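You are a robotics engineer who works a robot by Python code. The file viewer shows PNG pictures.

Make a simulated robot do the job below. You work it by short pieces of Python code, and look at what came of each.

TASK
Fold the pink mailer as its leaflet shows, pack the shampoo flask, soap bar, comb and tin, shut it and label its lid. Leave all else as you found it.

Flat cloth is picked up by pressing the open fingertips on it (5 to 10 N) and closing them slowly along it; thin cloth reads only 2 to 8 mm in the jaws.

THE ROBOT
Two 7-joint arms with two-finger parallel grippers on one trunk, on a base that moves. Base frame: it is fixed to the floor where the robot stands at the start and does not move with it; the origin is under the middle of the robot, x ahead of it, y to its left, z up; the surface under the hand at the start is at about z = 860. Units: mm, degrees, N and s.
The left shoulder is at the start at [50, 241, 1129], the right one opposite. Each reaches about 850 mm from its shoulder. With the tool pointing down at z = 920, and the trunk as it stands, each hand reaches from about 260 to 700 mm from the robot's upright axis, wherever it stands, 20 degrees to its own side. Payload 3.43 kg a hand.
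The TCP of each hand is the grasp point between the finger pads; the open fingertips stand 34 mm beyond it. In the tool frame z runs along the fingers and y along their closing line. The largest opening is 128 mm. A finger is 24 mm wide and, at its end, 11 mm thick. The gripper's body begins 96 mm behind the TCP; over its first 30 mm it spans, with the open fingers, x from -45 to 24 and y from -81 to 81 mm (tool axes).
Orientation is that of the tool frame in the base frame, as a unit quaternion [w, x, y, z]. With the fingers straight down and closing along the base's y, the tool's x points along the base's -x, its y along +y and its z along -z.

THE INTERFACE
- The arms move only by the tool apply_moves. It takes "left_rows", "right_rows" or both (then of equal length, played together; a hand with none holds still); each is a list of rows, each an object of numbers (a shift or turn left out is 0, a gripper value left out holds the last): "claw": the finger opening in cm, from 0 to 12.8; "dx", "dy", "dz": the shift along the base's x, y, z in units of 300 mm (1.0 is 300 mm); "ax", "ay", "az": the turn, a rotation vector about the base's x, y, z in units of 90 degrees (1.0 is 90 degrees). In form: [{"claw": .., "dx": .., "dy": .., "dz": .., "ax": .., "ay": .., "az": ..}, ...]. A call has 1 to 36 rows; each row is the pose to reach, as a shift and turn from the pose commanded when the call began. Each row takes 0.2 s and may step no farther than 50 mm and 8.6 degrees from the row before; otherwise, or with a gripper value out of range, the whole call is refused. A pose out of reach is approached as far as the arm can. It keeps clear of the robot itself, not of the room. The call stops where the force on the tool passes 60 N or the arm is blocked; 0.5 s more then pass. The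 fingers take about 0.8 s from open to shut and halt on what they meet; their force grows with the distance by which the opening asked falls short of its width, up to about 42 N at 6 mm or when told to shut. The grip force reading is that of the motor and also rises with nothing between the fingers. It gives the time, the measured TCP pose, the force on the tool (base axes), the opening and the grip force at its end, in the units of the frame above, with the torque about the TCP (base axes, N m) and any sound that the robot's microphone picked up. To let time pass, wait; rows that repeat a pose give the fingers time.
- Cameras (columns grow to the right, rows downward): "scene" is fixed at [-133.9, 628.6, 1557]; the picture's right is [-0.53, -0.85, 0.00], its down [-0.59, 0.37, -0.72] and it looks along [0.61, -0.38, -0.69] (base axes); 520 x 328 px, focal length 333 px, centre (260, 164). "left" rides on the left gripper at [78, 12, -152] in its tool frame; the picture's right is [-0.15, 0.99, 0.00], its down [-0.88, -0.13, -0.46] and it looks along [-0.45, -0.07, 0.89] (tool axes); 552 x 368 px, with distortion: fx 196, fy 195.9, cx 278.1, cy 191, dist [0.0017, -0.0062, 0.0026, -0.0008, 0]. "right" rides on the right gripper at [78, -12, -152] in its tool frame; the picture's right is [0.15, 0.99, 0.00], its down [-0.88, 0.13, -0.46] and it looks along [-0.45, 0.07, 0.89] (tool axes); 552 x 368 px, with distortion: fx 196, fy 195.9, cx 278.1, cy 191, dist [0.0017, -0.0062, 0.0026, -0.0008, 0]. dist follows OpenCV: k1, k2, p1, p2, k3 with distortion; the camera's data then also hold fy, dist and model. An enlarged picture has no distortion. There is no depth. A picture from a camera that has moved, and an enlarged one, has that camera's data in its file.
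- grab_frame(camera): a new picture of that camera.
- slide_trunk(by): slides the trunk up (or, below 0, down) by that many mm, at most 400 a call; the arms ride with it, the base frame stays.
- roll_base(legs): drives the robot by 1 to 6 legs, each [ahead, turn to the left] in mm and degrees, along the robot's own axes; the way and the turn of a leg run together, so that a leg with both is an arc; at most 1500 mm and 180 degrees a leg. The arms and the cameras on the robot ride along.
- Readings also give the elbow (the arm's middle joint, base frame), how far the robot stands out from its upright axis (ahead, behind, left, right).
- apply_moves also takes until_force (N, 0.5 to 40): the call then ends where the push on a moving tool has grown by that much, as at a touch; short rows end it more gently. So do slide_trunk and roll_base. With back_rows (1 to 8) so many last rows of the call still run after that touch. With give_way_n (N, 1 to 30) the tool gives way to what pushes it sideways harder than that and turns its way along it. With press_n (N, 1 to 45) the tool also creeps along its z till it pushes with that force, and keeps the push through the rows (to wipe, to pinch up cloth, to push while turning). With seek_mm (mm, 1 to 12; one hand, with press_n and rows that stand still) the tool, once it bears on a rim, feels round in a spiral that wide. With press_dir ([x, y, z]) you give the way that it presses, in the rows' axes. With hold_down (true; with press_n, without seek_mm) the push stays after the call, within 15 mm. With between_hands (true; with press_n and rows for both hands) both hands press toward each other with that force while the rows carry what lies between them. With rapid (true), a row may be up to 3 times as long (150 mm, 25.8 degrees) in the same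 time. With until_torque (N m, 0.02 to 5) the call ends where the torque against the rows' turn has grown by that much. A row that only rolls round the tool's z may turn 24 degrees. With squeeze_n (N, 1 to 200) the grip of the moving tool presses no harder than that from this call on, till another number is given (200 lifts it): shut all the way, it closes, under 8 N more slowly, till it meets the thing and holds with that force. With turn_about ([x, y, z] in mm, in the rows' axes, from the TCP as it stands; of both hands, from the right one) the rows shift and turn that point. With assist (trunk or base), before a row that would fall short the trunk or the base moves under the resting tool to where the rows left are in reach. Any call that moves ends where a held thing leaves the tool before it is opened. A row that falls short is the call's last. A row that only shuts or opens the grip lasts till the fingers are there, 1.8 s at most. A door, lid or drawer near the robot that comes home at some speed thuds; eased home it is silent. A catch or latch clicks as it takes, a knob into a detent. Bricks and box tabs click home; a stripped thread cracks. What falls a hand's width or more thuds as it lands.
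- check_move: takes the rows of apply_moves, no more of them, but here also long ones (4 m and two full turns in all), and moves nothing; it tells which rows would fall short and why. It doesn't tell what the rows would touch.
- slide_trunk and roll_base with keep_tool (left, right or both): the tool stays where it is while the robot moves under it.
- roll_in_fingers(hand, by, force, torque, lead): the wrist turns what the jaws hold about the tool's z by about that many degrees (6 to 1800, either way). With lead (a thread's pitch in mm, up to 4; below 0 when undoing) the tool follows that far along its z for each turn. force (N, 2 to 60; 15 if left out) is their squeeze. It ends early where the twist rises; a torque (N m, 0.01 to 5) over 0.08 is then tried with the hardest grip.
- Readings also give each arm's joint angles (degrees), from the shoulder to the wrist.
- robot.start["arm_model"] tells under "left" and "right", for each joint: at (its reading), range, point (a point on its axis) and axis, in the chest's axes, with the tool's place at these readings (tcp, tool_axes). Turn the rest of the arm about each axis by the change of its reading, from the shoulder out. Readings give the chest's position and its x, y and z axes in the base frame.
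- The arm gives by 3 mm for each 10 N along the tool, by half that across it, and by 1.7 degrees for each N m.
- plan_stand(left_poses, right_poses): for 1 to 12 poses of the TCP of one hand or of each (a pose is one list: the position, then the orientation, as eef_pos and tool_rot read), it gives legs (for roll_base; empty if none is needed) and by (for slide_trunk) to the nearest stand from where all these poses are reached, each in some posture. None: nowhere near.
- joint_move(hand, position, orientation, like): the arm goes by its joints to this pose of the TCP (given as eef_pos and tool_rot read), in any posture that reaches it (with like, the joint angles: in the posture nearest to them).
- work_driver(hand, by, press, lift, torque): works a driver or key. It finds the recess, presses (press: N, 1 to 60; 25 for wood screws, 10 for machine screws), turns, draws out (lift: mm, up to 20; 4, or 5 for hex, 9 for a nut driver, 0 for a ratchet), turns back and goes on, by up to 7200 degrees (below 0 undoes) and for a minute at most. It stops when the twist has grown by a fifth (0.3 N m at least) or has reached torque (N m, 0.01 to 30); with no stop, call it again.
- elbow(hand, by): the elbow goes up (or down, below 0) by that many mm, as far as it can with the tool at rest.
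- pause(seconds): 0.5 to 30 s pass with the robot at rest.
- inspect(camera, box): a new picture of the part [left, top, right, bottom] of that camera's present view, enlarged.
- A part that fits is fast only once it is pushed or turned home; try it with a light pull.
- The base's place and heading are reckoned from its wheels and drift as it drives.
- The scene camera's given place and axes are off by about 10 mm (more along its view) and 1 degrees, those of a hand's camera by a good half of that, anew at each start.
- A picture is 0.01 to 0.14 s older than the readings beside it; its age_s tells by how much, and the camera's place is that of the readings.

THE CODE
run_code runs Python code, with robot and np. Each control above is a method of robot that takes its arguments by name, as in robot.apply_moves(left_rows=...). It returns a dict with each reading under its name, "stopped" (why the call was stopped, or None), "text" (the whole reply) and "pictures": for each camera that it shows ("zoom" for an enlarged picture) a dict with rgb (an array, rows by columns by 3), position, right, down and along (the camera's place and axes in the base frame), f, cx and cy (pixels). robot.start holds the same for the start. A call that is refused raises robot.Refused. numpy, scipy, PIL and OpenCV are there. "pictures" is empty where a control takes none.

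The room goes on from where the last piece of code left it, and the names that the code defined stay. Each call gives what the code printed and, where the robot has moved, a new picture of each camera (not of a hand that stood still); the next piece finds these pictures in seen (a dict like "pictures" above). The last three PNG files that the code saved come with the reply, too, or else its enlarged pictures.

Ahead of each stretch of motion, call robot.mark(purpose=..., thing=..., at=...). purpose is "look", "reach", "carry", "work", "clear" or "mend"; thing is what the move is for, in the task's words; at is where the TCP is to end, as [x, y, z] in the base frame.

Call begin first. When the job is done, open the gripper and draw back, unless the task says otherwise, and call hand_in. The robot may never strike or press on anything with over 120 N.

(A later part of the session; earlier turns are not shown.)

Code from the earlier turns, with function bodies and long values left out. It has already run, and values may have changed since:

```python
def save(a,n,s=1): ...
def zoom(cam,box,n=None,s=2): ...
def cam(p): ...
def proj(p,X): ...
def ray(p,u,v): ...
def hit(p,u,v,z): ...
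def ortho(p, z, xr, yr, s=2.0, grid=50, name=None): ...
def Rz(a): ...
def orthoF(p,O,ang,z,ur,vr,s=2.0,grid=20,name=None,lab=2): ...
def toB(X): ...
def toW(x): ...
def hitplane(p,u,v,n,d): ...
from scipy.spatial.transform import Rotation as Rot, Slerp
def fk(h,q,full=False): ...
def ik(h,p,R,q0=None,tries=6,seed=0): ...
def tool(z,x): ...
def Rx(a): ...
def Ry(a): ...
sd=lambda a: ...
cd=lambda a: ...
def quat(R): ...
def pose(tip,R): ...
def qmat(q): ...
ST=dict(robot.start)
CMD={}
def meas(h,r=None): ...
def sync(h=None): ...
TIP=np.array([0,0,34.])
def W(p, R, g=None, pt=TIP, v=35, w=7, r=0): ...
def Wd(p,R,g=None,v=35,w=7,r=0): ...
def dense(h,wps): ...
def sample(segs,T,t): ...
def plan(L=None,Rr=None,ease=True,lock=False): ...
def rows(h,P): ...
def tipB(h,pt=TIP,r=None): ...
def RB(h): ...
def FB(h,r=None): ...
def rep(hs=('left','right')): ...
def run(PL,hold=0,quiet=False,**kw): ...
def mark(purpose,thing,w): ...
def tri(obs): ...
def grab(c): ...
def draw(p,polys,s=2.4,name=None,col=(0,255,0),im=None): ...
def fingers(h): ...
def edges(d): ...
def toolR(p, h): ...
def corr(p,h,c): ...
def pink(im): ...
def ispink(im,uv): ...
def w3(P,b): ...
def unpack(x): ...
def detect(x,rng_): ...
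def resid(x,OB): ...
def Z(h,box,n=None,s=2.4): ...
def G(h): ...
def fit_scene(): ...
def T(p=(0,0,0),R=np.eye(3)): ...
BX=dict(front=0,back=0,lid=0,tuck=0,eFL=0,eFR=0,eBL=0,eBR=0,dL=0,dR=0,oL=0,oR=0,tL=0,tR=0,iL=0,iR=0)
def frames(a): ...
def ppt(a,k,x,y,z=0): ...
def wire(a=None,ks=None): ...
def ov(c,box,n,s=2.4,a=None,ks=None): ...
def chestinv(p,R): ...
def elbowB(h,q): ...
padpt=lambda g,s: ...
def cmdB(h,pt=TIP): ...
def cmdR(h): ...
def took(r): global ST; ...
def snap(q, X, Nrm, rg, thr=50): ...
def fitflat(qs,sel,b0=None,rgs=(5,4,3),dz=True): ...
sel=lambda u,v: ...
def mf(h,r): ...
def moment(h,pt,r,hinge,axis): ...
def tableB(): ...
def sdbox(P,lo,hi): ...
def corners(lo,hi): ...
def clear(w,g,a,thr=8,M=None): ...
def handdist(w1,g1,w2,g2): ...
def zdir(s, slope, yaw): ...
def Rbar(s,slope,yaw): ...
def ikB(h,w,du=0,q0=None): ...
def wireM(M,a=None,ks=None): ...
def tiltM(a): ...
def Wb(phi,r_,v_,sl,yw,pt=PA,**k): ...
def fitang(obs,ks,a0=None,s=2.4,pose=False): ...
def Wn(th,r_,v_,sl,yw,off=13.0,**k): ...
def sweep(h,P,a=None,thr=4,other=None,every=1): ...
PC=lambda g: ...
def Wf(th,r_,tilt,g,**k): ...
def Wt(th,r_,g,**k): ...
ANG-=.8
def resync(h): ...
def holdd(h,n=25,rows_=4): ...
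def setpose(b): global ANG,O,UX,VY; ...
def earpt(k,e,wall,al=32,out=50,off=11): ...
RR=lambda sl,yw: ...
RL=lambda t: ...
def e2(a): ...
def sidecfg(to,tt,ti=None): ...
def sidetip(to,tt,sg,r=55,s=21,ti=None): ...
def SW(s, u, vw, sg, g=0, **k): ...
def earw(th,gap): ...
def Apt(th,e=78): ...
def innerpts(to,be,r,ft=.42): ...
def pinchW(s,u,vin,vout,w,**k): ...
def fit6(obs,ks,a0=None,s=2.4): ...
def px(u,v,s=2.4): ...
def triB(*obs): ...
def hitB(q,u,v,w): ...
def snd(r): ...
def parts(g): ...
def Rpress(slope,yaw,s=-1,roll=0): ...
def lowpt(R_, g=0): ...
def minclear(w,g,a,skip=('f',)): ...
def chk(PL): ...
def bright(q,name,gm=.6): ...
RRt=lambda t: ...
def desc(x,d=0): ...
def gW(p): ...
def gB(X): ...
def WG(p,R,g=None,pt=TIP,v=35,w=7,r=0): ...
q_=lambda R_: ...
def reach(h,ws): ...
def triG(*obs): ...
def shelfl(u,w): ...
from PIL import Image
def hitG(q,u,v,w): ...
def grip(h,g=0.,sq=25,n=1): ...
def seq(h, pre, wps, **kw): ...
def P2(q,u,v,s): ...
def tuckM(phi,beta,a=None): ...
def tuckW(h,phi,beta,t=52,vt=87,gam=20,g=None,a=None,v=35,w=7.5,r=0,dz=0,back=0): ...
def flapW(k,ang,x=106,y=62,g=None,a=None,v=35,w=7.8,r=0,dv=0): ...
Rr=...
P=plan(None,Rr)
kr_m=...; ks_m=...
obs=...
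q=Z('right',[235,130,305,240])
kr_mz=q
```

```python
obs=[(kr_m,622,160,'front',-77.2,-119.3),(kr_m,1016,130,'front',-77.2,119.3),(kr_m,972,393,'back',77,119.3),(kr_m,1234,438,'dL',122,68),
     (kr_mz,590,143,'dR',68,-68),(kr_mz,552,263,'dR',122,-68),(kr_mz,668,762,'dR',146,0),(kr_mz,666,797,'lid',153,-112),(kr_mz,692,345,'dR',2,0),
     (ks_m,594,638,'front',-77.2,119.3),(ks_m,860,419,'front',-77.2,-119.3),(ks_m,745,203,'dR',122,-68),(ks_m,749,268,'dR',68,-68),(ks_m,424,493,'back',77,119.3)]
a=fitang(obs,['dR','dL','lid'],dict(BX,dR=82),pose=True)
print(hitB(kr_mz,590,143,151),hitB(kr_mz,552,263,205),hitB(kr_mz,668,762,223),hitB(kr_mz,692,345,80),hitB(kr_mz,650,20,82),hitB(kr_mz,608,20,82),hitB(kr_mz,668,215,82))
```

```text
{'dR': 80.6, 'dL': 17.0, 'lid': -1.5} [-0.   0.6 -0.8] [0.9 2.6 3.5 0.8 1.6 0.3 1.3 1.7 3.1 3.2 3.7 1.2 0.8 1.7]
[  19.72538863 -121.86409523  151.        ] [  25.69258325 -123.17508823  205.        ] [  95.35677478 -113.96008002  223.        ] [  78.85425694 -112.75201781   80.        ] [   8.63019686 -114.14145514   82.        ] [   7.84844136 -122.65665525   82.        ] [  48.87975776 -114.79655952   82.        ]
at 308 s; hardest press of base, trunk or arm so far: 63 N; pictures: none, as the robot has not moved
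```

```python
setpose(np.r_[toW([0,0.8,0])[:2],ANG-1.0]); BX.update(dR=81,dL=17,lid=-1.3)
def flapW(k,ang,x=106,y=62,g=None,a=None,v=35,w=7.8,r=0,dv=0,phi=None):
    a=a or BX; s=1 if k=='dL' else -1
    L=frames(a)['lid'] if phi is None else tuckM(phi,0,a)[0]
    M=L@T((0,s*112,1.1),Rx(s*ang))@T((0,0,-1.1))
    p=(M@[x,s*y,0,1])[:3]+[0,dv,0]; z=-M[:3,0]; xx=s*M[:3,1]; R=np.c_[xx,np.cross(z,xx),z]
    return W(p,R,g,v=v,w=w,r=r)
PHI0=180-BX['back']-BX['lid']; print(PHI0)
for h,k in (('left','dL'),('right','dR')):
    q0=None
    for phi in (PHI0,80,65,55,50):
        w=flapW(k,96,phi=phi); e=ikB(h,w,q0=q0); q0=e[1]; print(h,phi,toB(w['p']+w['R']@TIP).round(),e,clear(w,3,dict(BX,dL=96,dR=96,lid=tuckM(phi,0)[2]),3))
print(handdist(flapW('dL',96),3,flapW('dR',96),3))
L=[flapW('dL',17,x=142,g=28,v=30,r=1.),flapW('dL',17,g=22,v=16)]+[flapW('dL',an,g=0) for an in (35,55,75,96)]+[flapW('dL',96,phi=f) for f in (85,75,65,54)]
Rr=[flapW('dR',82,x=138,g=24,v=30,r=1.),flapW('dR',82,g=20,v=16)]+[flapW('dR',an,g=0) for an in (85,89,92,96)]+[flapW('dR',96,phi=f) for f in (85,75,65,54)]
P=plan(L,Rr,lock=True); chk(P)
for phi,beta in ((54,0),(50,40),(42,80),(34,98),(28,100),(24,97)):
    w=tuckW('right',phi,beta); e=ikB('right',w,q0=q0); q0=e[1]
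    print(phi,beta,toB(w['p']+w['R']@TIP).round(),e,clear(w,3,dict(BX,dL=90,dR=90,lid=tuckM(phi,beta)[2],tuck=beta),3))
```

```text
94.8
left 94.8 [ 30. 107. 189.] (0.0, [118, 19, -101, 71, 119, -101, 54], [-160.0, 314.0, 409.0]) f+/dL:2 f-/dL:-1
left 80 [  3. 107. 171.] (0.0, [120, 30, -97, 99, 108, -90, 71], [-186.0, 369.0, 406.0]) f+/dL:2 f-/dL:-1
left 65 [-18. 107. 148.] (0.0, [119, 37, -96, 122, 91, -84, 88], [-201.0, 399.0, 394.0]) f+/dL:2 f-/dL:-1
left 55 [-29. 107. 129.] (0.0, [117, 38, -98, 134, 77, -84, 101], [-201.0, 405.0, 384.0]) f+/dL:2 f-/dL:-0
left 50 [-33. 107. 119.] (0.0, [116, 38, -100, 140, 68, -85, 108], [-196.0, 403.0, 378.0]) f+/dL:2 f-/dL:-0
right 94.8 [  30. -107.  189.] (0.0, [119, 20, -101, 74, 120, -100, 62], [-131.0, -340.0, 410.0]) f+/dR:-1 f-/dR:2
right 80 [   3. -107.  171.] (0.0, [121, 29, -98, 100, 108, -90, 78], [-150.0, -387.0, 412.0]) f+/dR:-1 f-/dR:2
right 65 [ -18. -107.  148.] (0.0, [121, 33, -98, 122, 93, -85, 97], [-158.0, -406.0, 409.0]) f+/dR:-1 f-/dR:2
right 55 [ -29. -107.  129.] (0.0, [121, 32, -100, 134, 79, -85, 111], [-154.0, -400.0, 407.0]) f+/dR:-0 f-/dR:2
right 50 [ -33. -107.  119.] (0.0, [120, 30, -103, 139, 72, -87, 118], [-149.0, -391.0, 406.0]) f+/dR:-0 f-/dR:2
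65
22 rows: every row is in reach
54 0 [-37. -87. 244.] (0.0, [27, 27, -7, 97, 135, -80, 81], [-245.0, -394.0, 33.0]) f+/tuck:1 f-/tuck:0
50 40 [-67. -87. 205.] (0.0, [32, 32, -13, 97, 133, -89, 39], [-234.0, -416.0, 54.0]) f+/tuck:2 f-/tuck:-0
42 80 [-73. -87. 149.] (0.0, [32, 42, -19, 103, 126, -84, -7], [-247.0, -459.0, 81.0]) f+/tuck:3 f-/tuck:-1
34 98 [-68. -87. 117.] (0.0, [27, 46, -18, 110, 119, -78, -30], [-269.0, -475.0, 81.0]) f+/tuck:3 f-/tuck:-1 f-/dR:2 F-/dR:2
28 100 [-70. -87. 100.] (0.0, [24, 47, -18, 112, 117, -74, -39], [-283.0, -483.0, 81.0]) f+/tuck:3 f-/tuck:-1 f-/dR:1 F-/dR:2
24 97 [-73. -87.  91.] (0.0, [21, 48, -18, 113, 117, -73, -41], [-291.0, -484.0, 78.0]) f+/tuck:3 f-/tuck:-1 f-/dR:2 F-/dR:2
at 308 s; hardest press of base, trunk or arm so far: 63 N; pictures: scene
```

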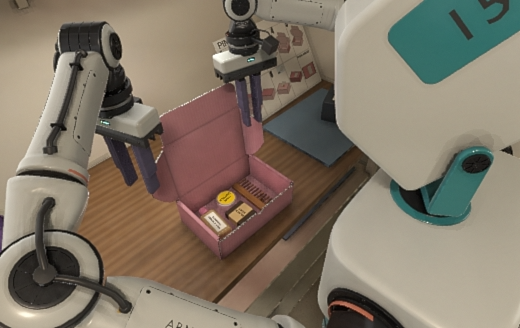

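```python
L=[flapW('dL',17,x=142,g=30,v=28,r=1.),flapW('dL',17,g=26,v=15)]
Rr=[flapW('dR',82,x=138,g=24,v=30,r=1.),flapW('dR',82,g=22,v=15)]
P=plan(L,Rr,lock=True)
sweep('left',P['left'],thr=5); sweep('right',P['right'],thr=5)
if chk(P):
    mark('reach','both dust flaps',L[-1]); r=run(P,squeeze_n=200); print(r['stopped']); snd(r)
    q=G('left'); draw(q,wire(BX,['dL','tL','oL','front'])+fingers('left'),name='/tmp/l.png')
    q=Z('scene',[130,70,330,280]); draw(q,wire(BX,['front','back','lid','tuck','dL','dR','tL','tR','oL']),name='/tmp/s.png')
```

```text
7 rows: every row is in reach
t 310.0
 left: tip [ 73.8 173.6 182.5] z [-0.08  0.   -1.  ] F [-1.1 -0.3  0.5] T [-0.   -0.01 -0.05] gap 26.8 gf 0.1 err [-0.7  1.9 -2.3] q [113, 22, -98, 60, 111, -106, -36]
 right: tip [  29.4 -121.3  187. ] z [-0.08  0.   -1.  ] F [ 0.  -0.3 -0.5] T [-0.   -0.01 -0.04] gap 22.5 gf 0.2 err [-1.1  0.4 -1.5] q [118, 23, -100, 76, 119, -101, 48]
None
sound: []
at 310 s; hardest press of base, trunk or arm so far: 63 N; pictures: scene, right, left, l.png, s.png
```

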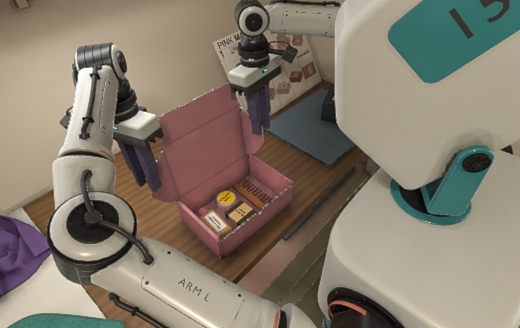

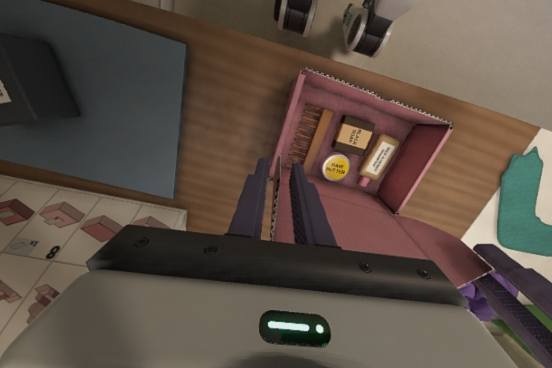

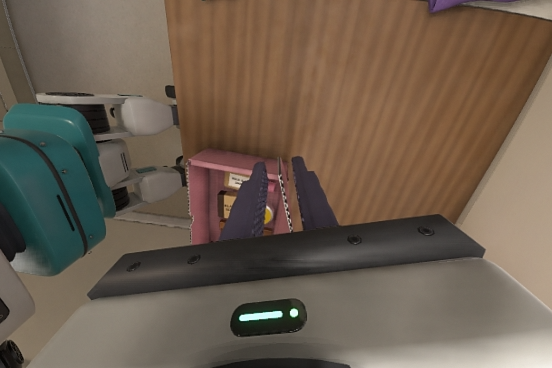

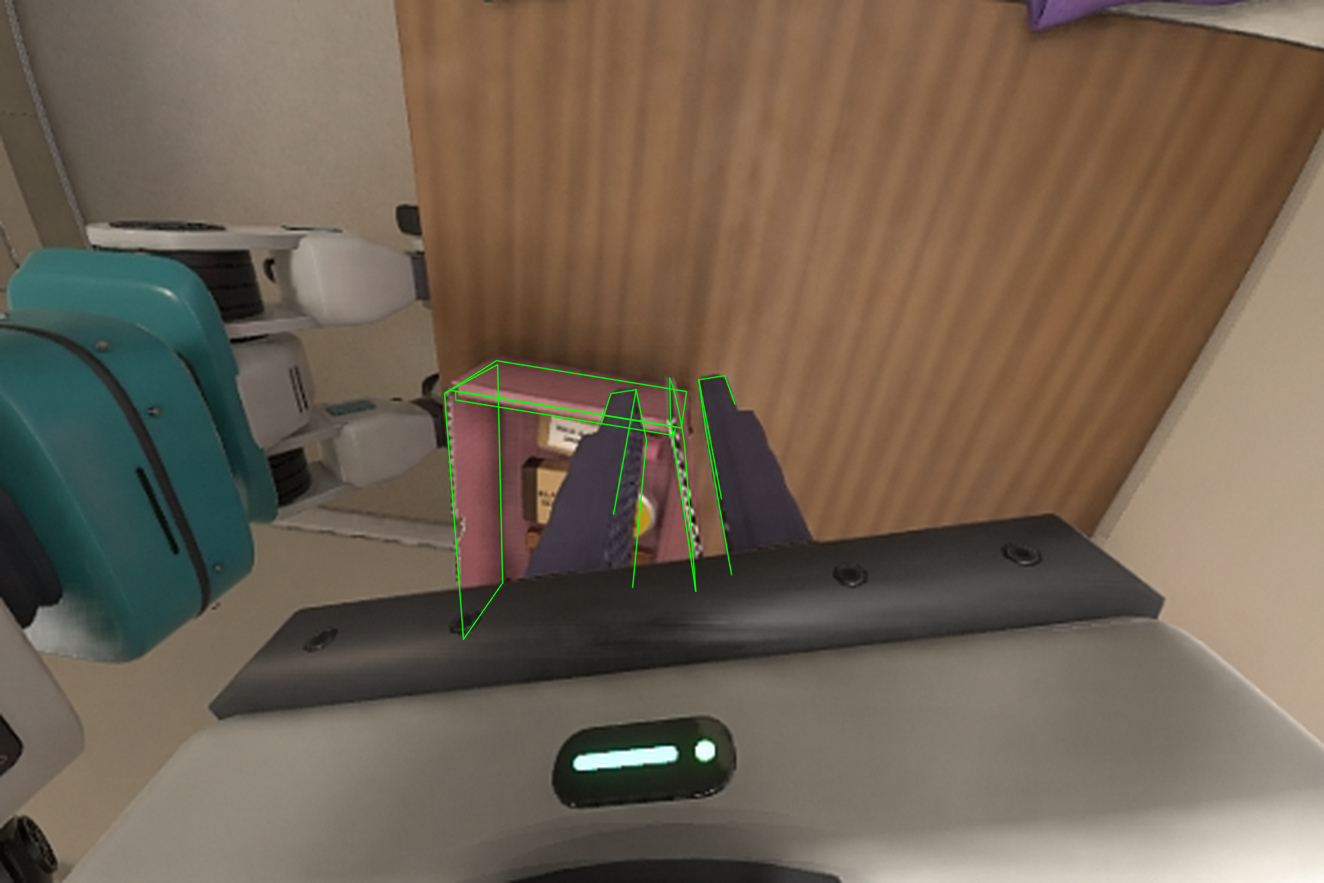

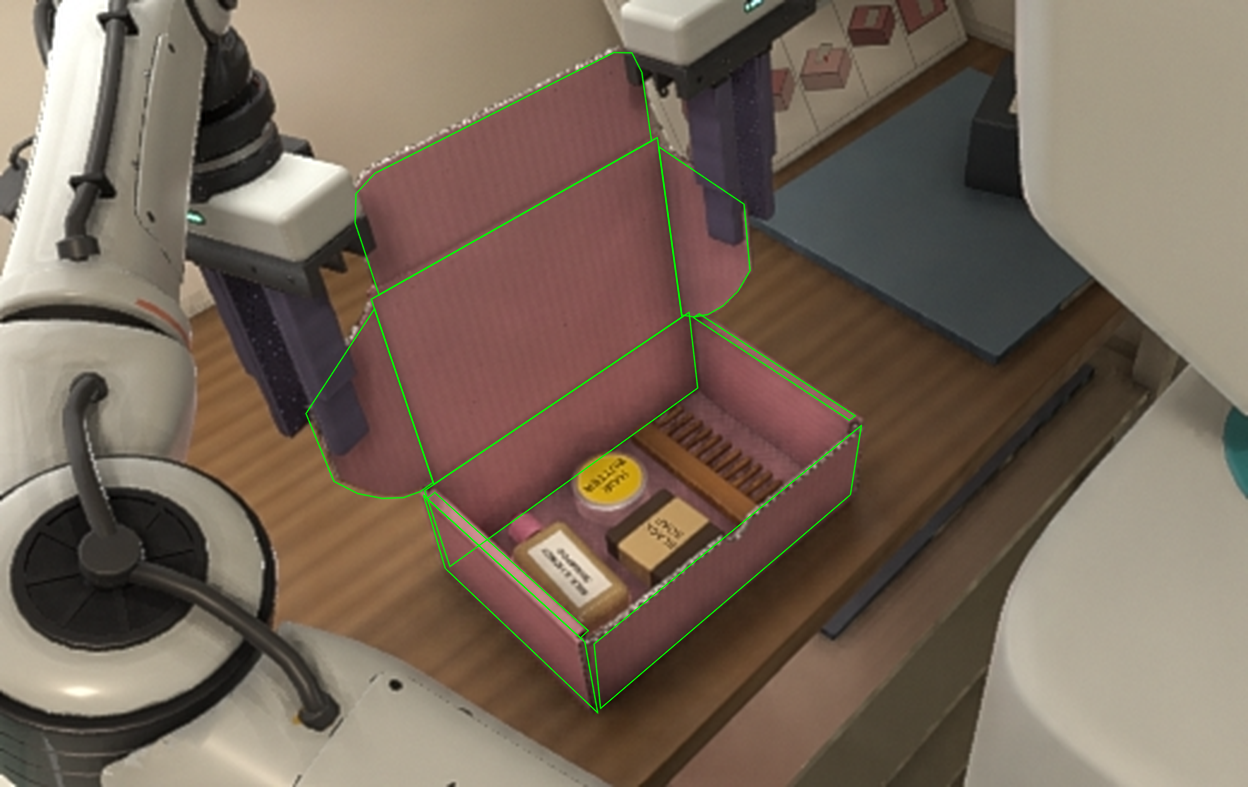

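```python
mark('work','dust flaps',flapW('dL',96))
r=run({h:[(CMD[h][0],CMD[h][1],0.)] for h in ('left','right')},squeeze_n=200)
if all(0.8<ST[h+'_finger_gap']<5 for h in ('left','right')):
    angs=np.linspace(17,97,9)[1:]
    L=[flapW('dL',an,g=0,dv=1) for an in angs]; Rr=[flapW('dR',an,g=0) for an in np.linspace(82,96,9)[1:]]
    P=plan(L,Rr,lock=True)
    if chk(P):
        r=run(P); print(r['stopped']); snd(r)
        a=dict(BX,dL=97,dR=96)
        q=G('left'); draw(q,wire(a,['dL','tL','oL','front'])+fingers('left'),name='/tmp/l.png')
        q=Z('scene',[130,70,330,280]); draw(q,wire(a,['front','back','lid','tuck','dL','dR','tL','tR','oL']),name='/tmp/s.png')
```

```text
t 310.7
 left: tip [ 73.4 174.6 182.4] z [-0.09  0.   -1.  ] F [0.4 1.6 0.5] T [-0.09  0.16  0.14] gap 1.9 gf 41.8 err [-1.   2.9 -2.4] q [113, 22, -98, 59, 111, -106, -36]
 right: tip [  29.4 -121.4  186.8] z [-0.08  0.   -1.  ] F [-1.5 -1.1 -0.1] T [-0.04 -0.11 -0.02] gap 1.5 gf 41.3 err [-1.2  0.4 -1.7] q [118, 23, -100, 76, 119, -100, 48]
12 rows: every row is in reach
t 313.6
 left: tip [ 29.9 106.5 186.7] z [-0.09 -0.   -1.  ] F [-0.7 -4.2 -0.4] T [-0.09  0.16 -0.38] gap 1.9 gf 42.2 err [ 0.1 -0.1 -1.8] q [121, 19, -106, 71, 123, -99, 54]
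 right: tip [  29.3 -104.1  186.6] z [-0.08  0.   -1.  ] F [0.6 4.6 0.1] T [-0.04 -0.15  0.32] gap 1.8 gf 41.9 err [-0.7  2.5 -1.9] q [120, 20, -102, 74, 121, -99, 62]
None
sound: []
at 314 s; hardest press of base, trunk or arm so far: 63 N; pictures: scene, right, left, l.png, s.png
```

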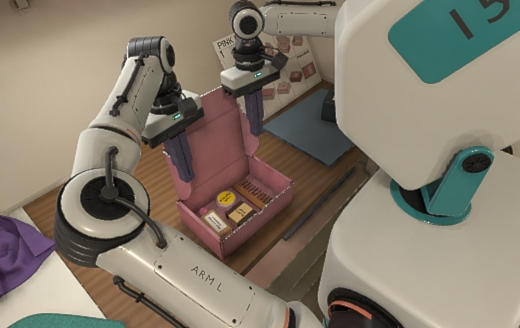

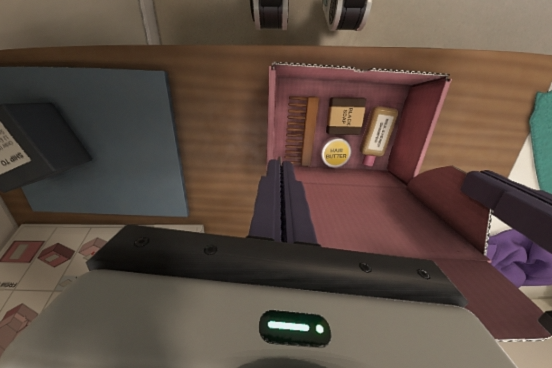

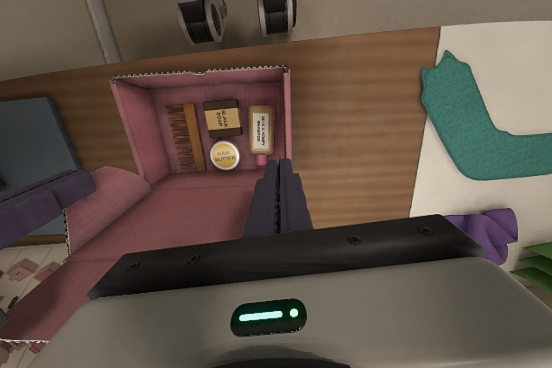

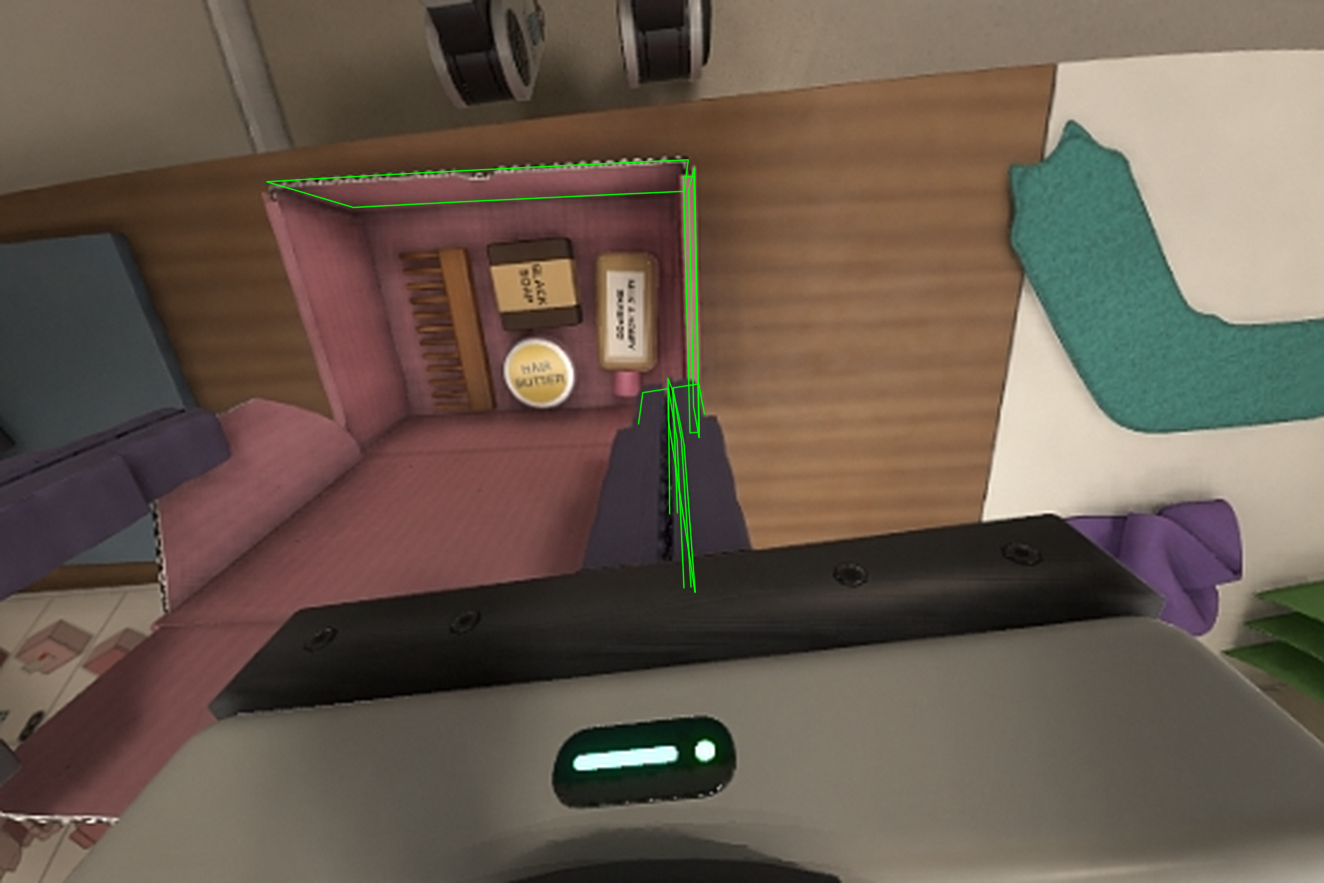

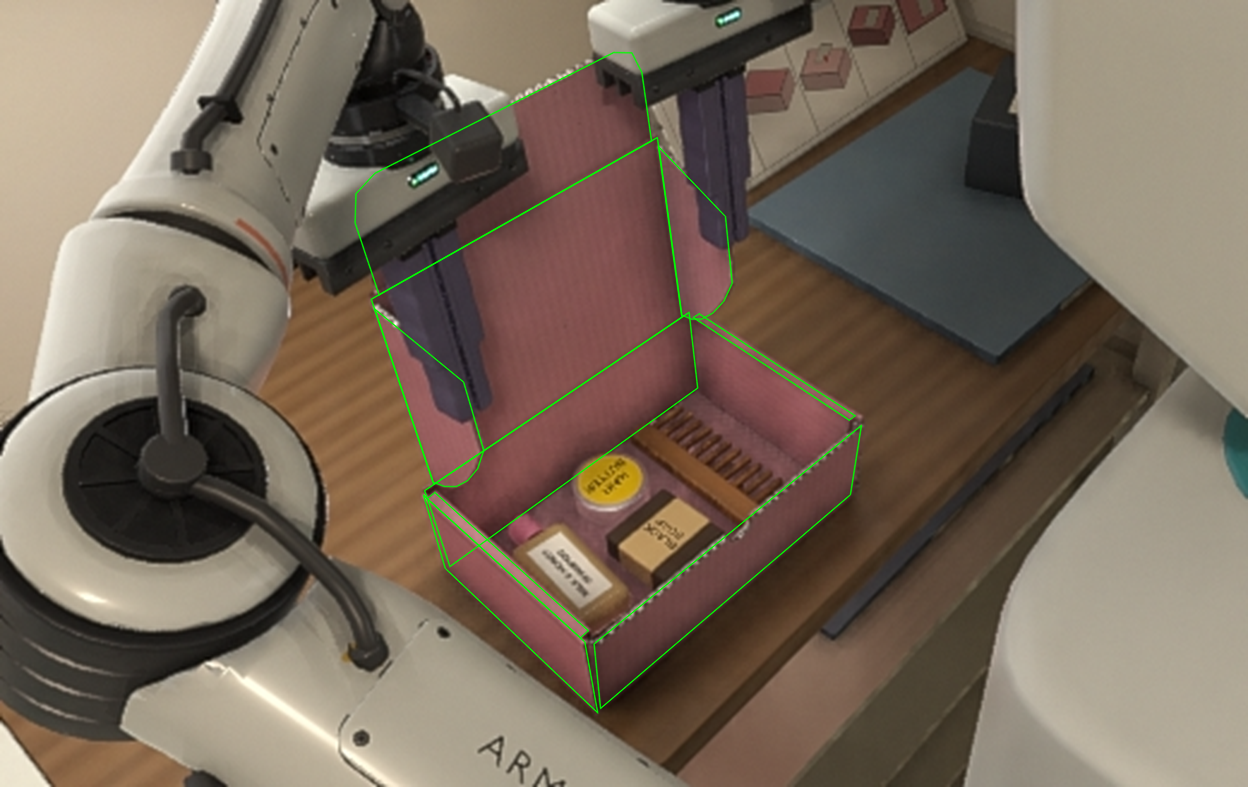

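```python
phis=np.linspace(PHI0,57,6)[1:]
L=[flapW('dL',97,g=0,dv=-0.3,phi=f,w=5.5) for f in phis]; Rr=[flapW('dR',96,g=0,dv=1.2,phi=f,w=5.5) for f in phis]
P=plan(L,Rr,lock=True)
if chk(P):
    mark('work','lid with its dust flaps',L[-1]); r=run(P,hold=1); print(r['stopped']); snd(r)
    a=dict(BX,dL=97,dR=96,lid=tuckM(57,0)[2])
    q=G('left'); kl_n=q; draw(q,wire(a,['dR','tL','tR','front'])+fingers('left'),name='/tmp/l.png')
    q=G('right'); kr_n=q; draw(q,wire(a,['dL','tL','tR','front'])+fingers('right'),name='/tmp/r.png')
    q=Z('scene',[130,70,330,280]); ks_n=q; draw(q,wire(a,['front','back','lid','tuck','dL','dR','tL','tR','oL']),name='/tmp/s.png')
```

```text
8 rows: every row is in reach
t 315.8
 left: tip [-27.3 106.9 132.5] z [ 0.54  0.   -0.84] F [ 0.6 -3.4 -0.4] T [ 0.24  0.11 -0.28] gap 1.9 gf 41.8 err [-0.4  1.6 -0.5] q [133, 35, -113, 132, 84, -70, 101]
 right: tip [ -26.9 -103.9  131.8] z [ 0.55  0.   -0.83] F [1.  3.3 0.7] T [-0.11 -0.06  0.15] gap 2.0 gf 41.7 err [-0.2  1.4 -1.3] q [130, 30, -108, 132, 85, -76, 109]
None
sound: []
at 316 s; hardest press of base, trunk or arm so far: 63 N; pictures: scene, right, left, l.png, r.png, s.png
```

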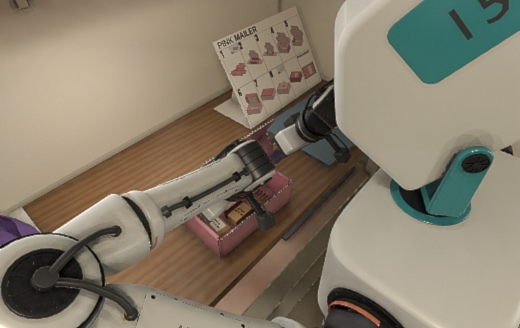

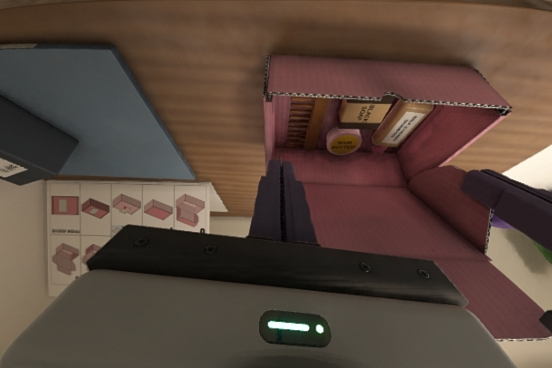

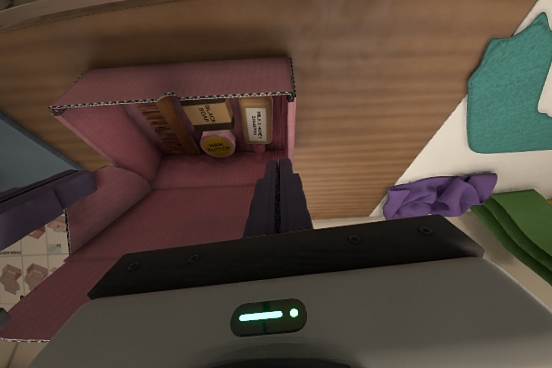

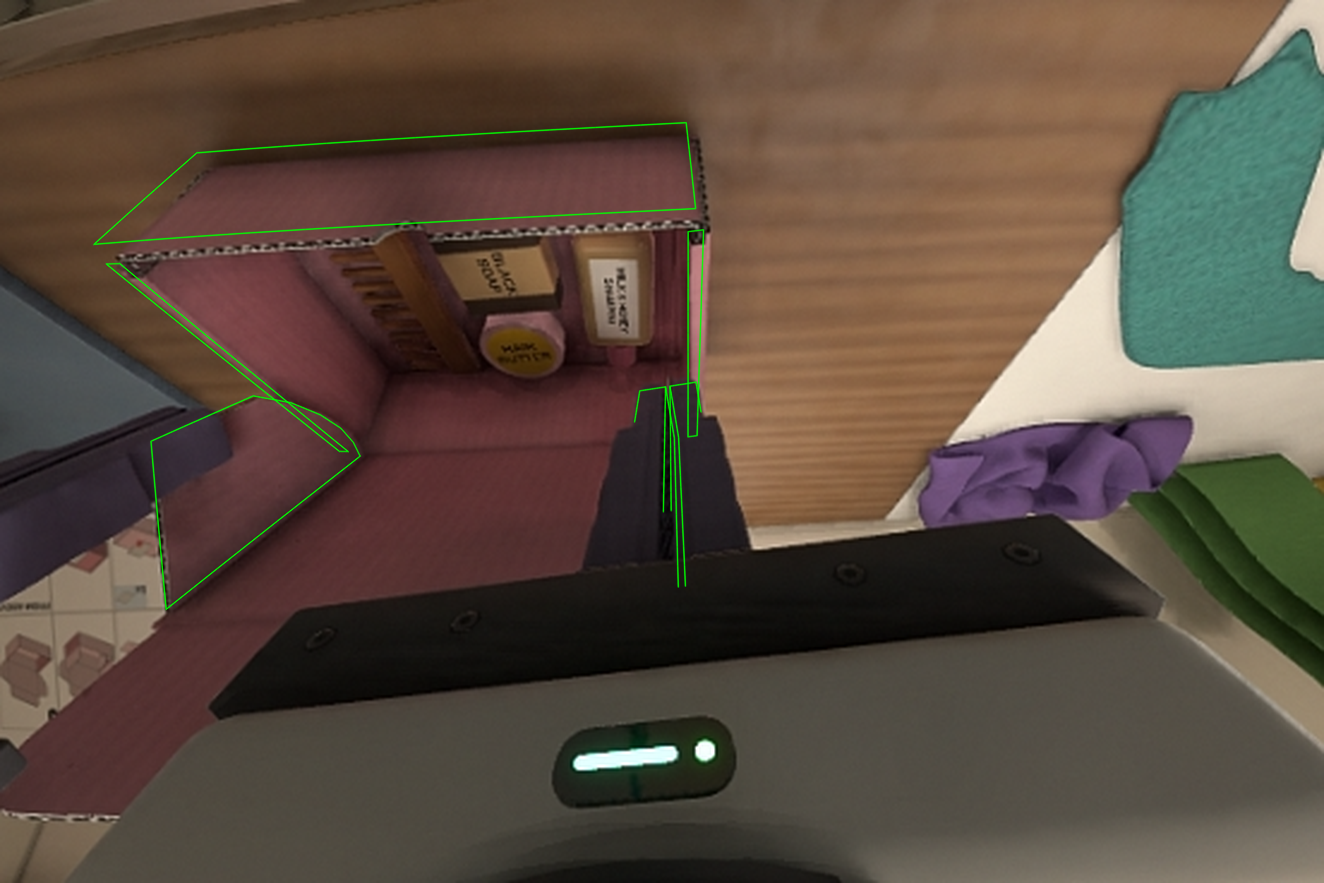

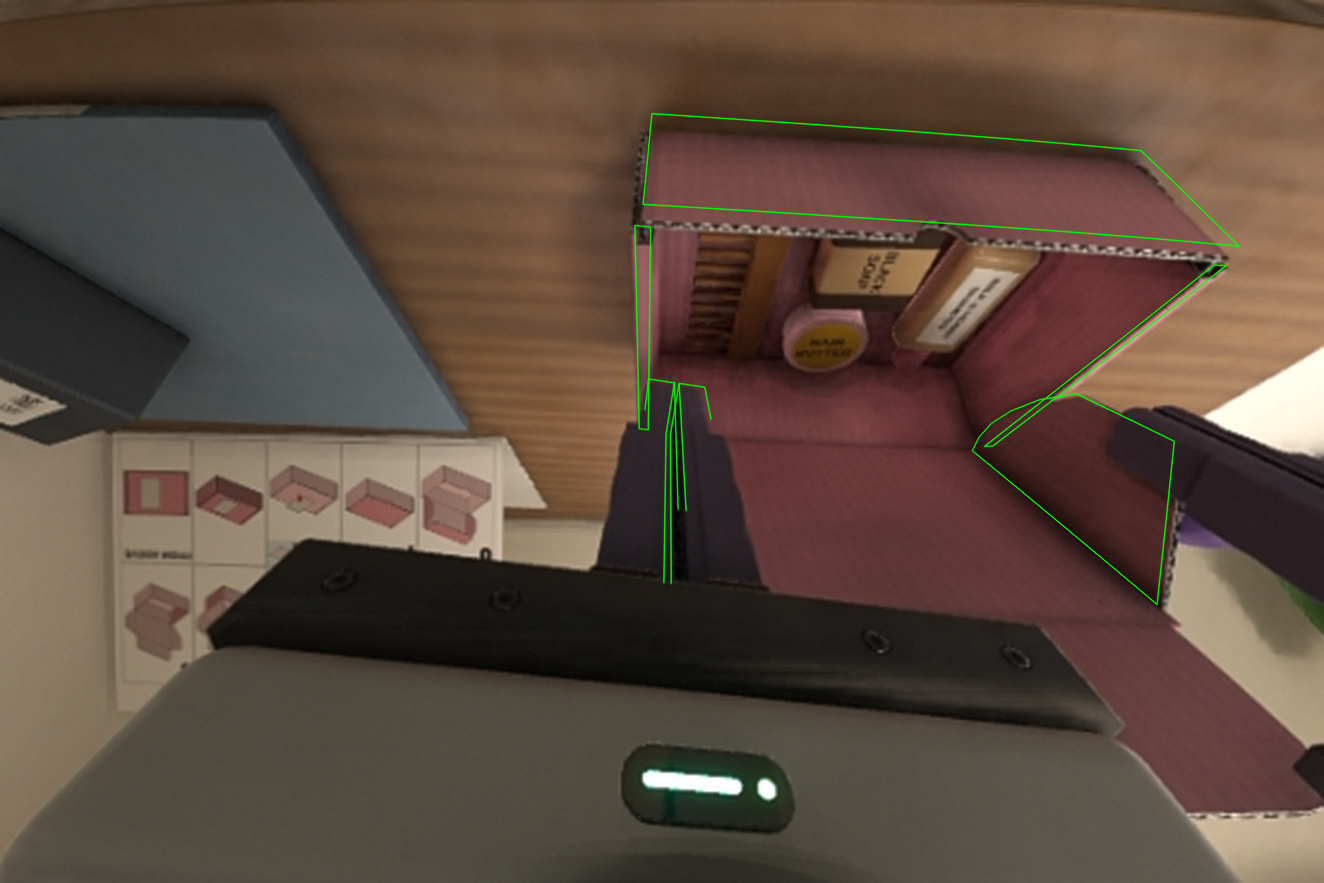

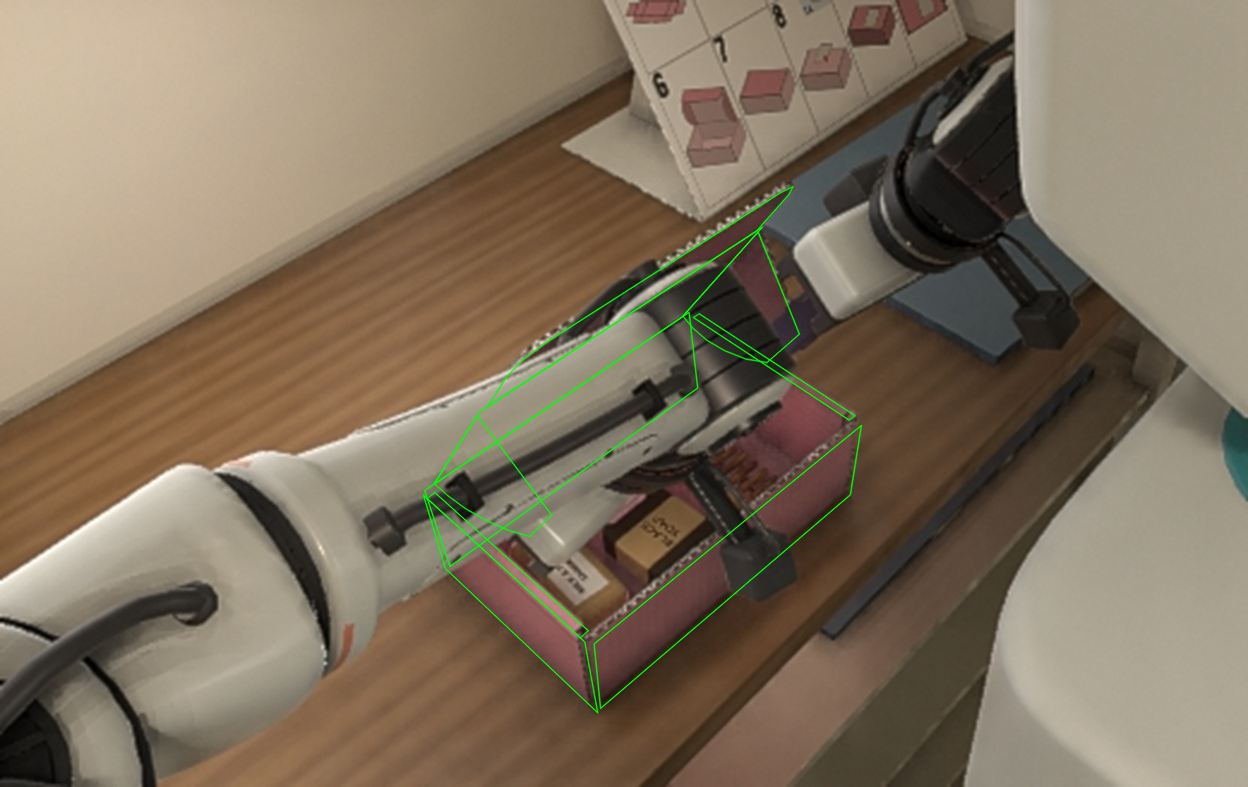

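```python
print('front top R',triB((kl_n,118,258),(kr_n,636,223)))
print('front top L',triB((kl_n,705,226),(kr_n,1226,258)))
print('front bot R',triB((kl_n,207,168),(kr_n,643,133)))
print('front bot L',triB((kl_n,698,139),(kr_n,1140,167)))
print('notch',triB((kl_n,408,224),(kr_n,935,224)))
print('scene TL',triB((kl_n,705,226),(ks_n,590,634)),'TR',triB((kr_n,636,223),(ks_n,858,418)))
ql=Z('left',[20,60,320,260]); qr=Z('right',[240,40,540,240])
for q,n in ((ql,'l'),(qr,'r')):
    Image.fromarray(np.clip(q['rgb'].astype(float)*1.6,0,255).astype(np.uint8)).resize((int(q['rgb'].shape[1]*2.4),int(q['rgb'].shape[0]*2.4)),Image.LANCZOS).save(f'/tmp/{n}.png')
```

```text
front top R (array([ -73.86478323, -122.20301774,   73.58457945]), [0.5, 0.5])
front top L (array([-76.27085874, 123.45923139,  75.87129887]), [0.7, 0.7])
front bot R (array([ -69.35466446, -123.39854783,   -2.03619068]), [0.6, 0.6])
front bot L (array([-71.81456538, 125.20554075,   1.91777394]), [0.0, 0.0])
notch (array([-76.35605366,   1.22622776,  66.3648743 ]), [0.3, 0.3])
scene TL (array([-86.52986309, 122.00447768,  92.4057283 ]), [0.1, 0.1]) TR (array([ -79.02502421, -121.58197288,   80.11884567]), [1.0, 1.0])
at 316 s; hardest press of base, trunk or arm so far: 63 N; pictures: l.png, r.png
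```

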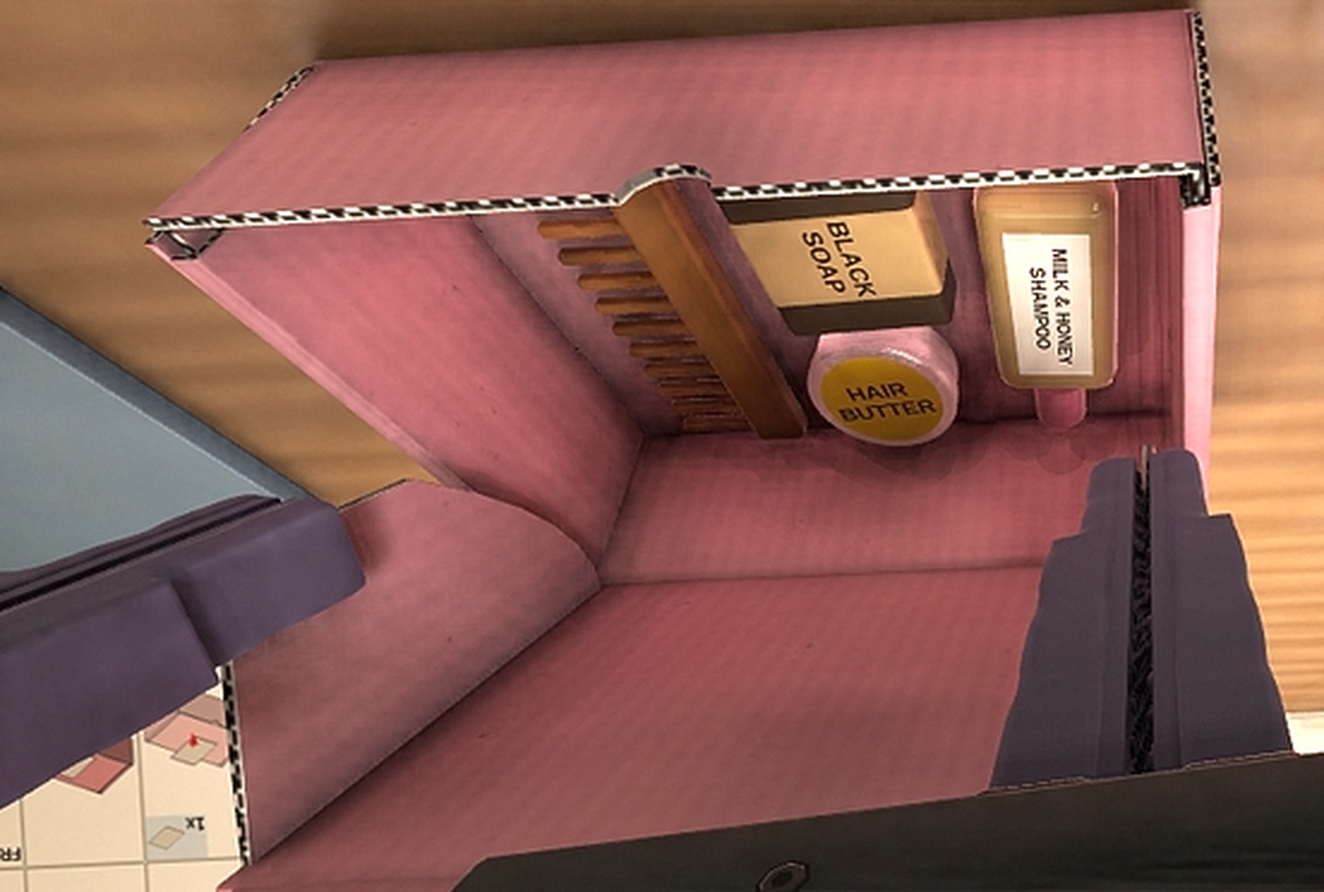

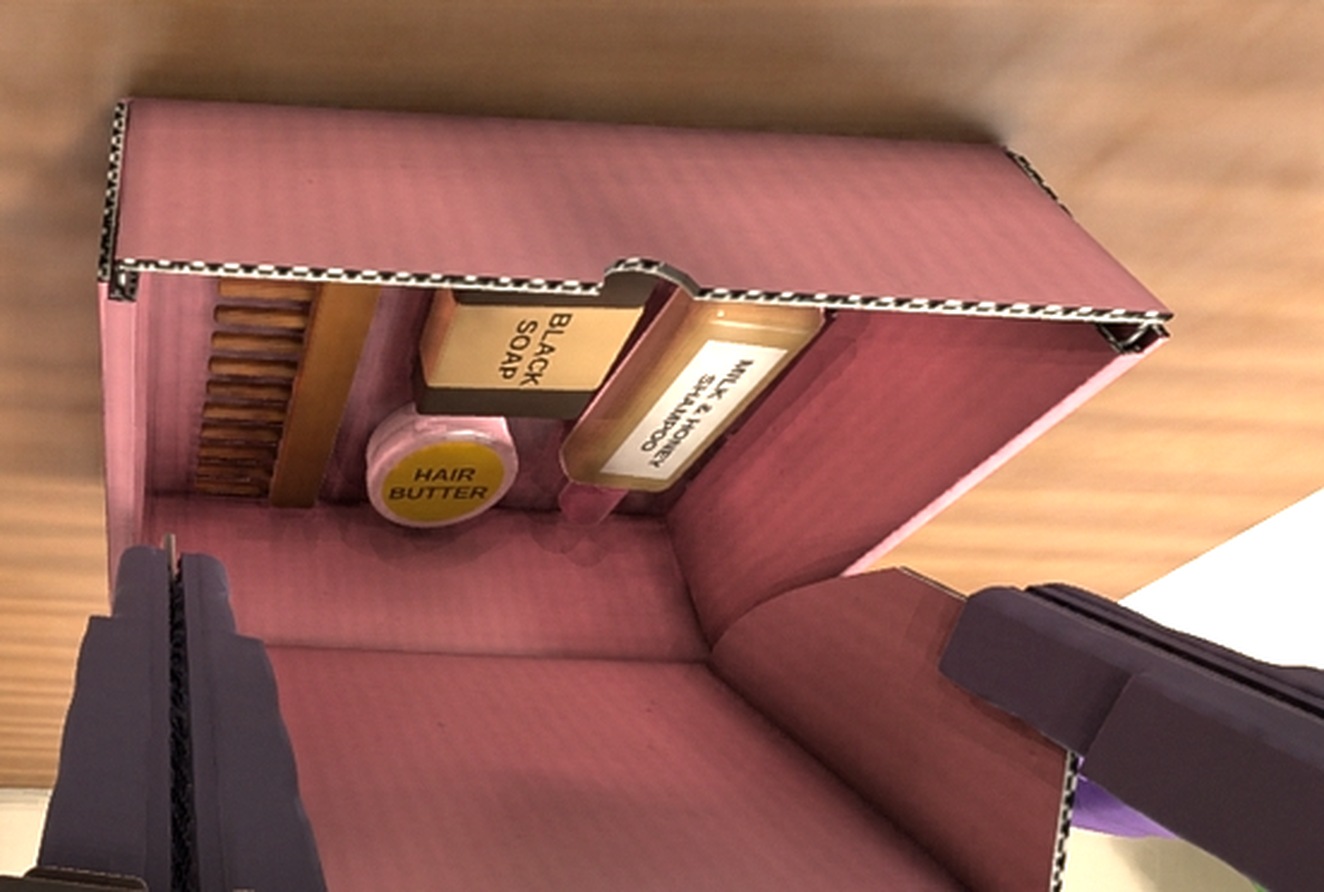

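```python
setpose(np.r_[toW([5.5,0.6,0])[:2],ANG]); BX.update(back=90.6,dL=97,dR=96); BX['lid']=tuckM(57,0)[2]; print(BX['lid'])
def tw(phi,beta,**k): k.setdefault('t',54); k.setdefault('gam',18); return tuckW('right',phi,beta,**k)
w0=flapW('dR',96,phi=57); print(toB(w0['p']+w0['R']@TIP),tipB('right'))
wt=tw(57,0); print(np.degrees(np.linalg.norm(Rot.from_matrix(wt['R']@w0['R'].T).as_rotvec())),toB(wt['p']+wt['R']@TIP))
def slerpR(Ra,Rb,f): return Rot.from_rotvec(f*Rot.from_matrix(Rb@Ra.T).as_rotvec()).as_matrix()@Ra
def RB(w): return Rz(ANG).T@w['R']
Ra,Rb=RB(w0),RB(wt)
p,R=CMD['right']
pre=[(p,R,18.)]*2
Rr=[flapW('dR',94,x=140,phi=57,g=20,v=22,r=.8),W([-50,-175,190],slerpR(Ra,Rb,.2),24,v=30,w=8,r=1.5),W([-30,-175,235],slerpR(Ra,Rb,.75),28,v=40,w=8,r=1.5),tw(57,0,back=42,g=28,v=35,w=8)]
P=seq('right',pre,Rr); sweep('right',P['right'][3:],a=dict(BX,dR=88),thr=10,other='left'); chk(P)
q0=ST['right_joint angles']
for p_,R_,g_ in P['right'][2::3]:
    e=ikB('right',dict(p=p_,R=R_),q0=q0); q0=e[1]; print(toB(p_+R_@TIP).round(),'wrist',toB(p_-236*R_[:,2]).round(),e)
```

```text
32.400000000000006
[ -32.44716327 -106.61320936  133.03807836] [ -32.40203238 -104.50559155  131.81878273]
128.19900888404166 [-34.72400969 -87.         251.98816958]
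21 rows: every row is in reach
[ -38. -107.  142.] wrist [-185. -107.  368.] (0.0, [123, 33, -99, 132, 84, -85, 107], [-166.0, -403.0, 414.0])
[ -50. -146.  178.] wrist [-161. -194.  419.] (0.0, [119, 52, -87, 130, 97, -84, 92], [-211.0, -486.0, 371.0])
[ -47. -175.  198.] wrist [ -99. -300.  431.] (0.0, [105, 66, -74, 119, 114, -82, 76], [-250.0, -531.0, 311.0])
[ -40. -175.  213.] wrist [ -40. -370.  399.] (0.0, [81, 66, -54, 106, 127, -84, 69], [-249.0, -534.0, 259.0])
[ -33. -175.  228.] wrist [   4. -419.  336.] (0.0, [55, 57, -27, 95, 133, -89, 72], [-238.0, -513.0, 183.0])
[ -29. -156.  237.] wrist [  23. -421.  250.] (0.0, [38, 41, -8, 92, 134, -91, 80], [-233.0, -459.0, 97.0])
[ -28. -127.  241.] wrist [  18. -384.  171.] (0.0, [28, 26, 1, 93, 132, -88, 87], [-249.0, -392.0, 32.0])
at 316 s; hardest press of base, trunk or arm so far: 63 N; pictures: scene
```

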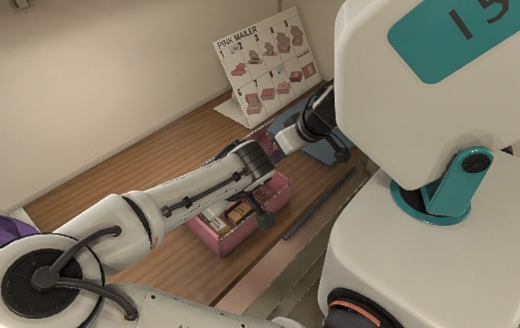

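```python
mark('reach','tuck flap',tw(57,0)); r=run(P,squeeze_n=200); print(r['stopped']); snd(r); rep(['left']); print(toB(np.array(ST['right_elbow'])).round())
q=G('right'); kr_o=q; draw(q,wire(BX,['tuck','lid','dR','tR','front'])+fingers('right'),name='/tmp/r.png')
q=G('left'); kl_o=q; draw(q,wire(dict(BX,dR=89),['dR','tL','tR','front'])+fingers('left'),name='/tmp/l.png')
```

```text
t 320.8
Traceback (most recent call last):
  File "code179", line 1, in <module>
    mark('reach','tuck flap',tw(57,0)); r=run(P,squeeze_n=200); print(r['stopped']); snd(r); rep(['left']); print(toB(np.array(ST['right_elbow'])).round())
                                          ~~~^^^^^^^^^^^^^^^^^
  File "code9", line 88, in run
    if not quiet: print('t',ST['t']); rep(list(PL.keys()))
                                      ~~~^^^^^^^^^^^^^^^^^
  File "code9", line 66, in rep
    p,R=meas(h); print(f" {h}: tip {tipB(h).round(1)} z {RB(h)[:,2].round(2)} F {FB(h).round(1)} T {(np.array(ST[h+'_ft_torque'])@Rz(ANG)).round(2)} gap {ST[h+'_finger_gap']} gf {ST[h+'_gripper_force']} err {((p-CMD[h][0])@Rz(ANG)).round(1)} q {np.round(ST[h+'_joint angles']).astype(int).tolist()}")
                                                         ~~^^^
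  File "code178", line 6, in RB
    def RB(w): return Rz(ANG).T@w['R']
                                ~^^^^^
TypeError: string indices must be integers, not 'str'
at 321 s; hardest press of base, trunk or arm so far: 63 N; pictures: scene, right
```

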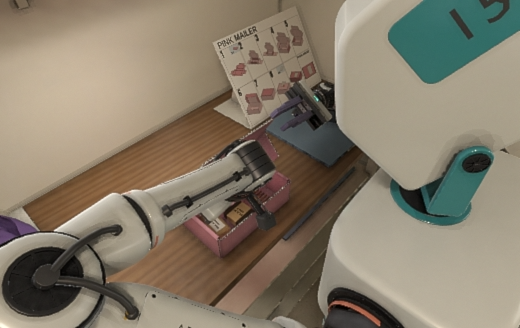

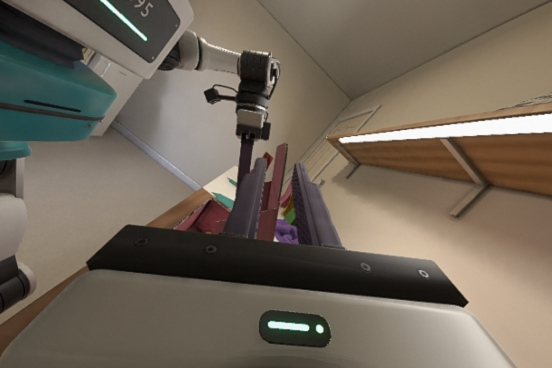

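```python
def RB(w): return Rz(ANG).T@(meas(w)[1] if isinstance(w,str) else w['R'])
rep(); print(ST['stopped'] if 'stopped' in ST else None, toB(np.array(ST['right_elbow'])).round())
q=Z('right',[180,100,380,240]); kr_o=q; draw(q,wire(BX,['tuck','lid','dR'])+fingers('right'),name='/tmp/r.png')
q=G('left'); kl_o=q; draw(q,wire(dict(BX,dR=89),['dR','tL','tR','front'])+fingers('left'),name='/tmp/l.png')
q=Z('scene',[180,70,380,280]); ks_o=q; draw(q,wire(dict(BX,dR=89),['front','lid','tuck','dR','tL','tR','oL'])+fingers('right'),name='/tmp/s.png')
```

```text
left: tip [-31.7 108.5 131.2] z [ 0.54  0.01 -0.84] F [ 0.2 -1.7 -0.6] T [0.22 0.18 0.01] gap 1.7 gf 41.9 err [ 0.8  3.7 -1.7] q [133, 34, -113, 132, 85, -70, 101]
 right: tip [ -27.  -127.6  241.1] z [-0.17  0.95  0.26] F [ 0.8  0.  -0.5] T [ 0.03 -0.02  0.03] gap 27.7 gf 0.1 err [ 0.5 -0.6  0. ] q [38, 53, -34, 93, 164, -72, 62]
None [-256. -496.  124.]
at 321 s; hardest press of base, trunk or arm so far: 63 N; pictures: r.png, l.png, s.png
```

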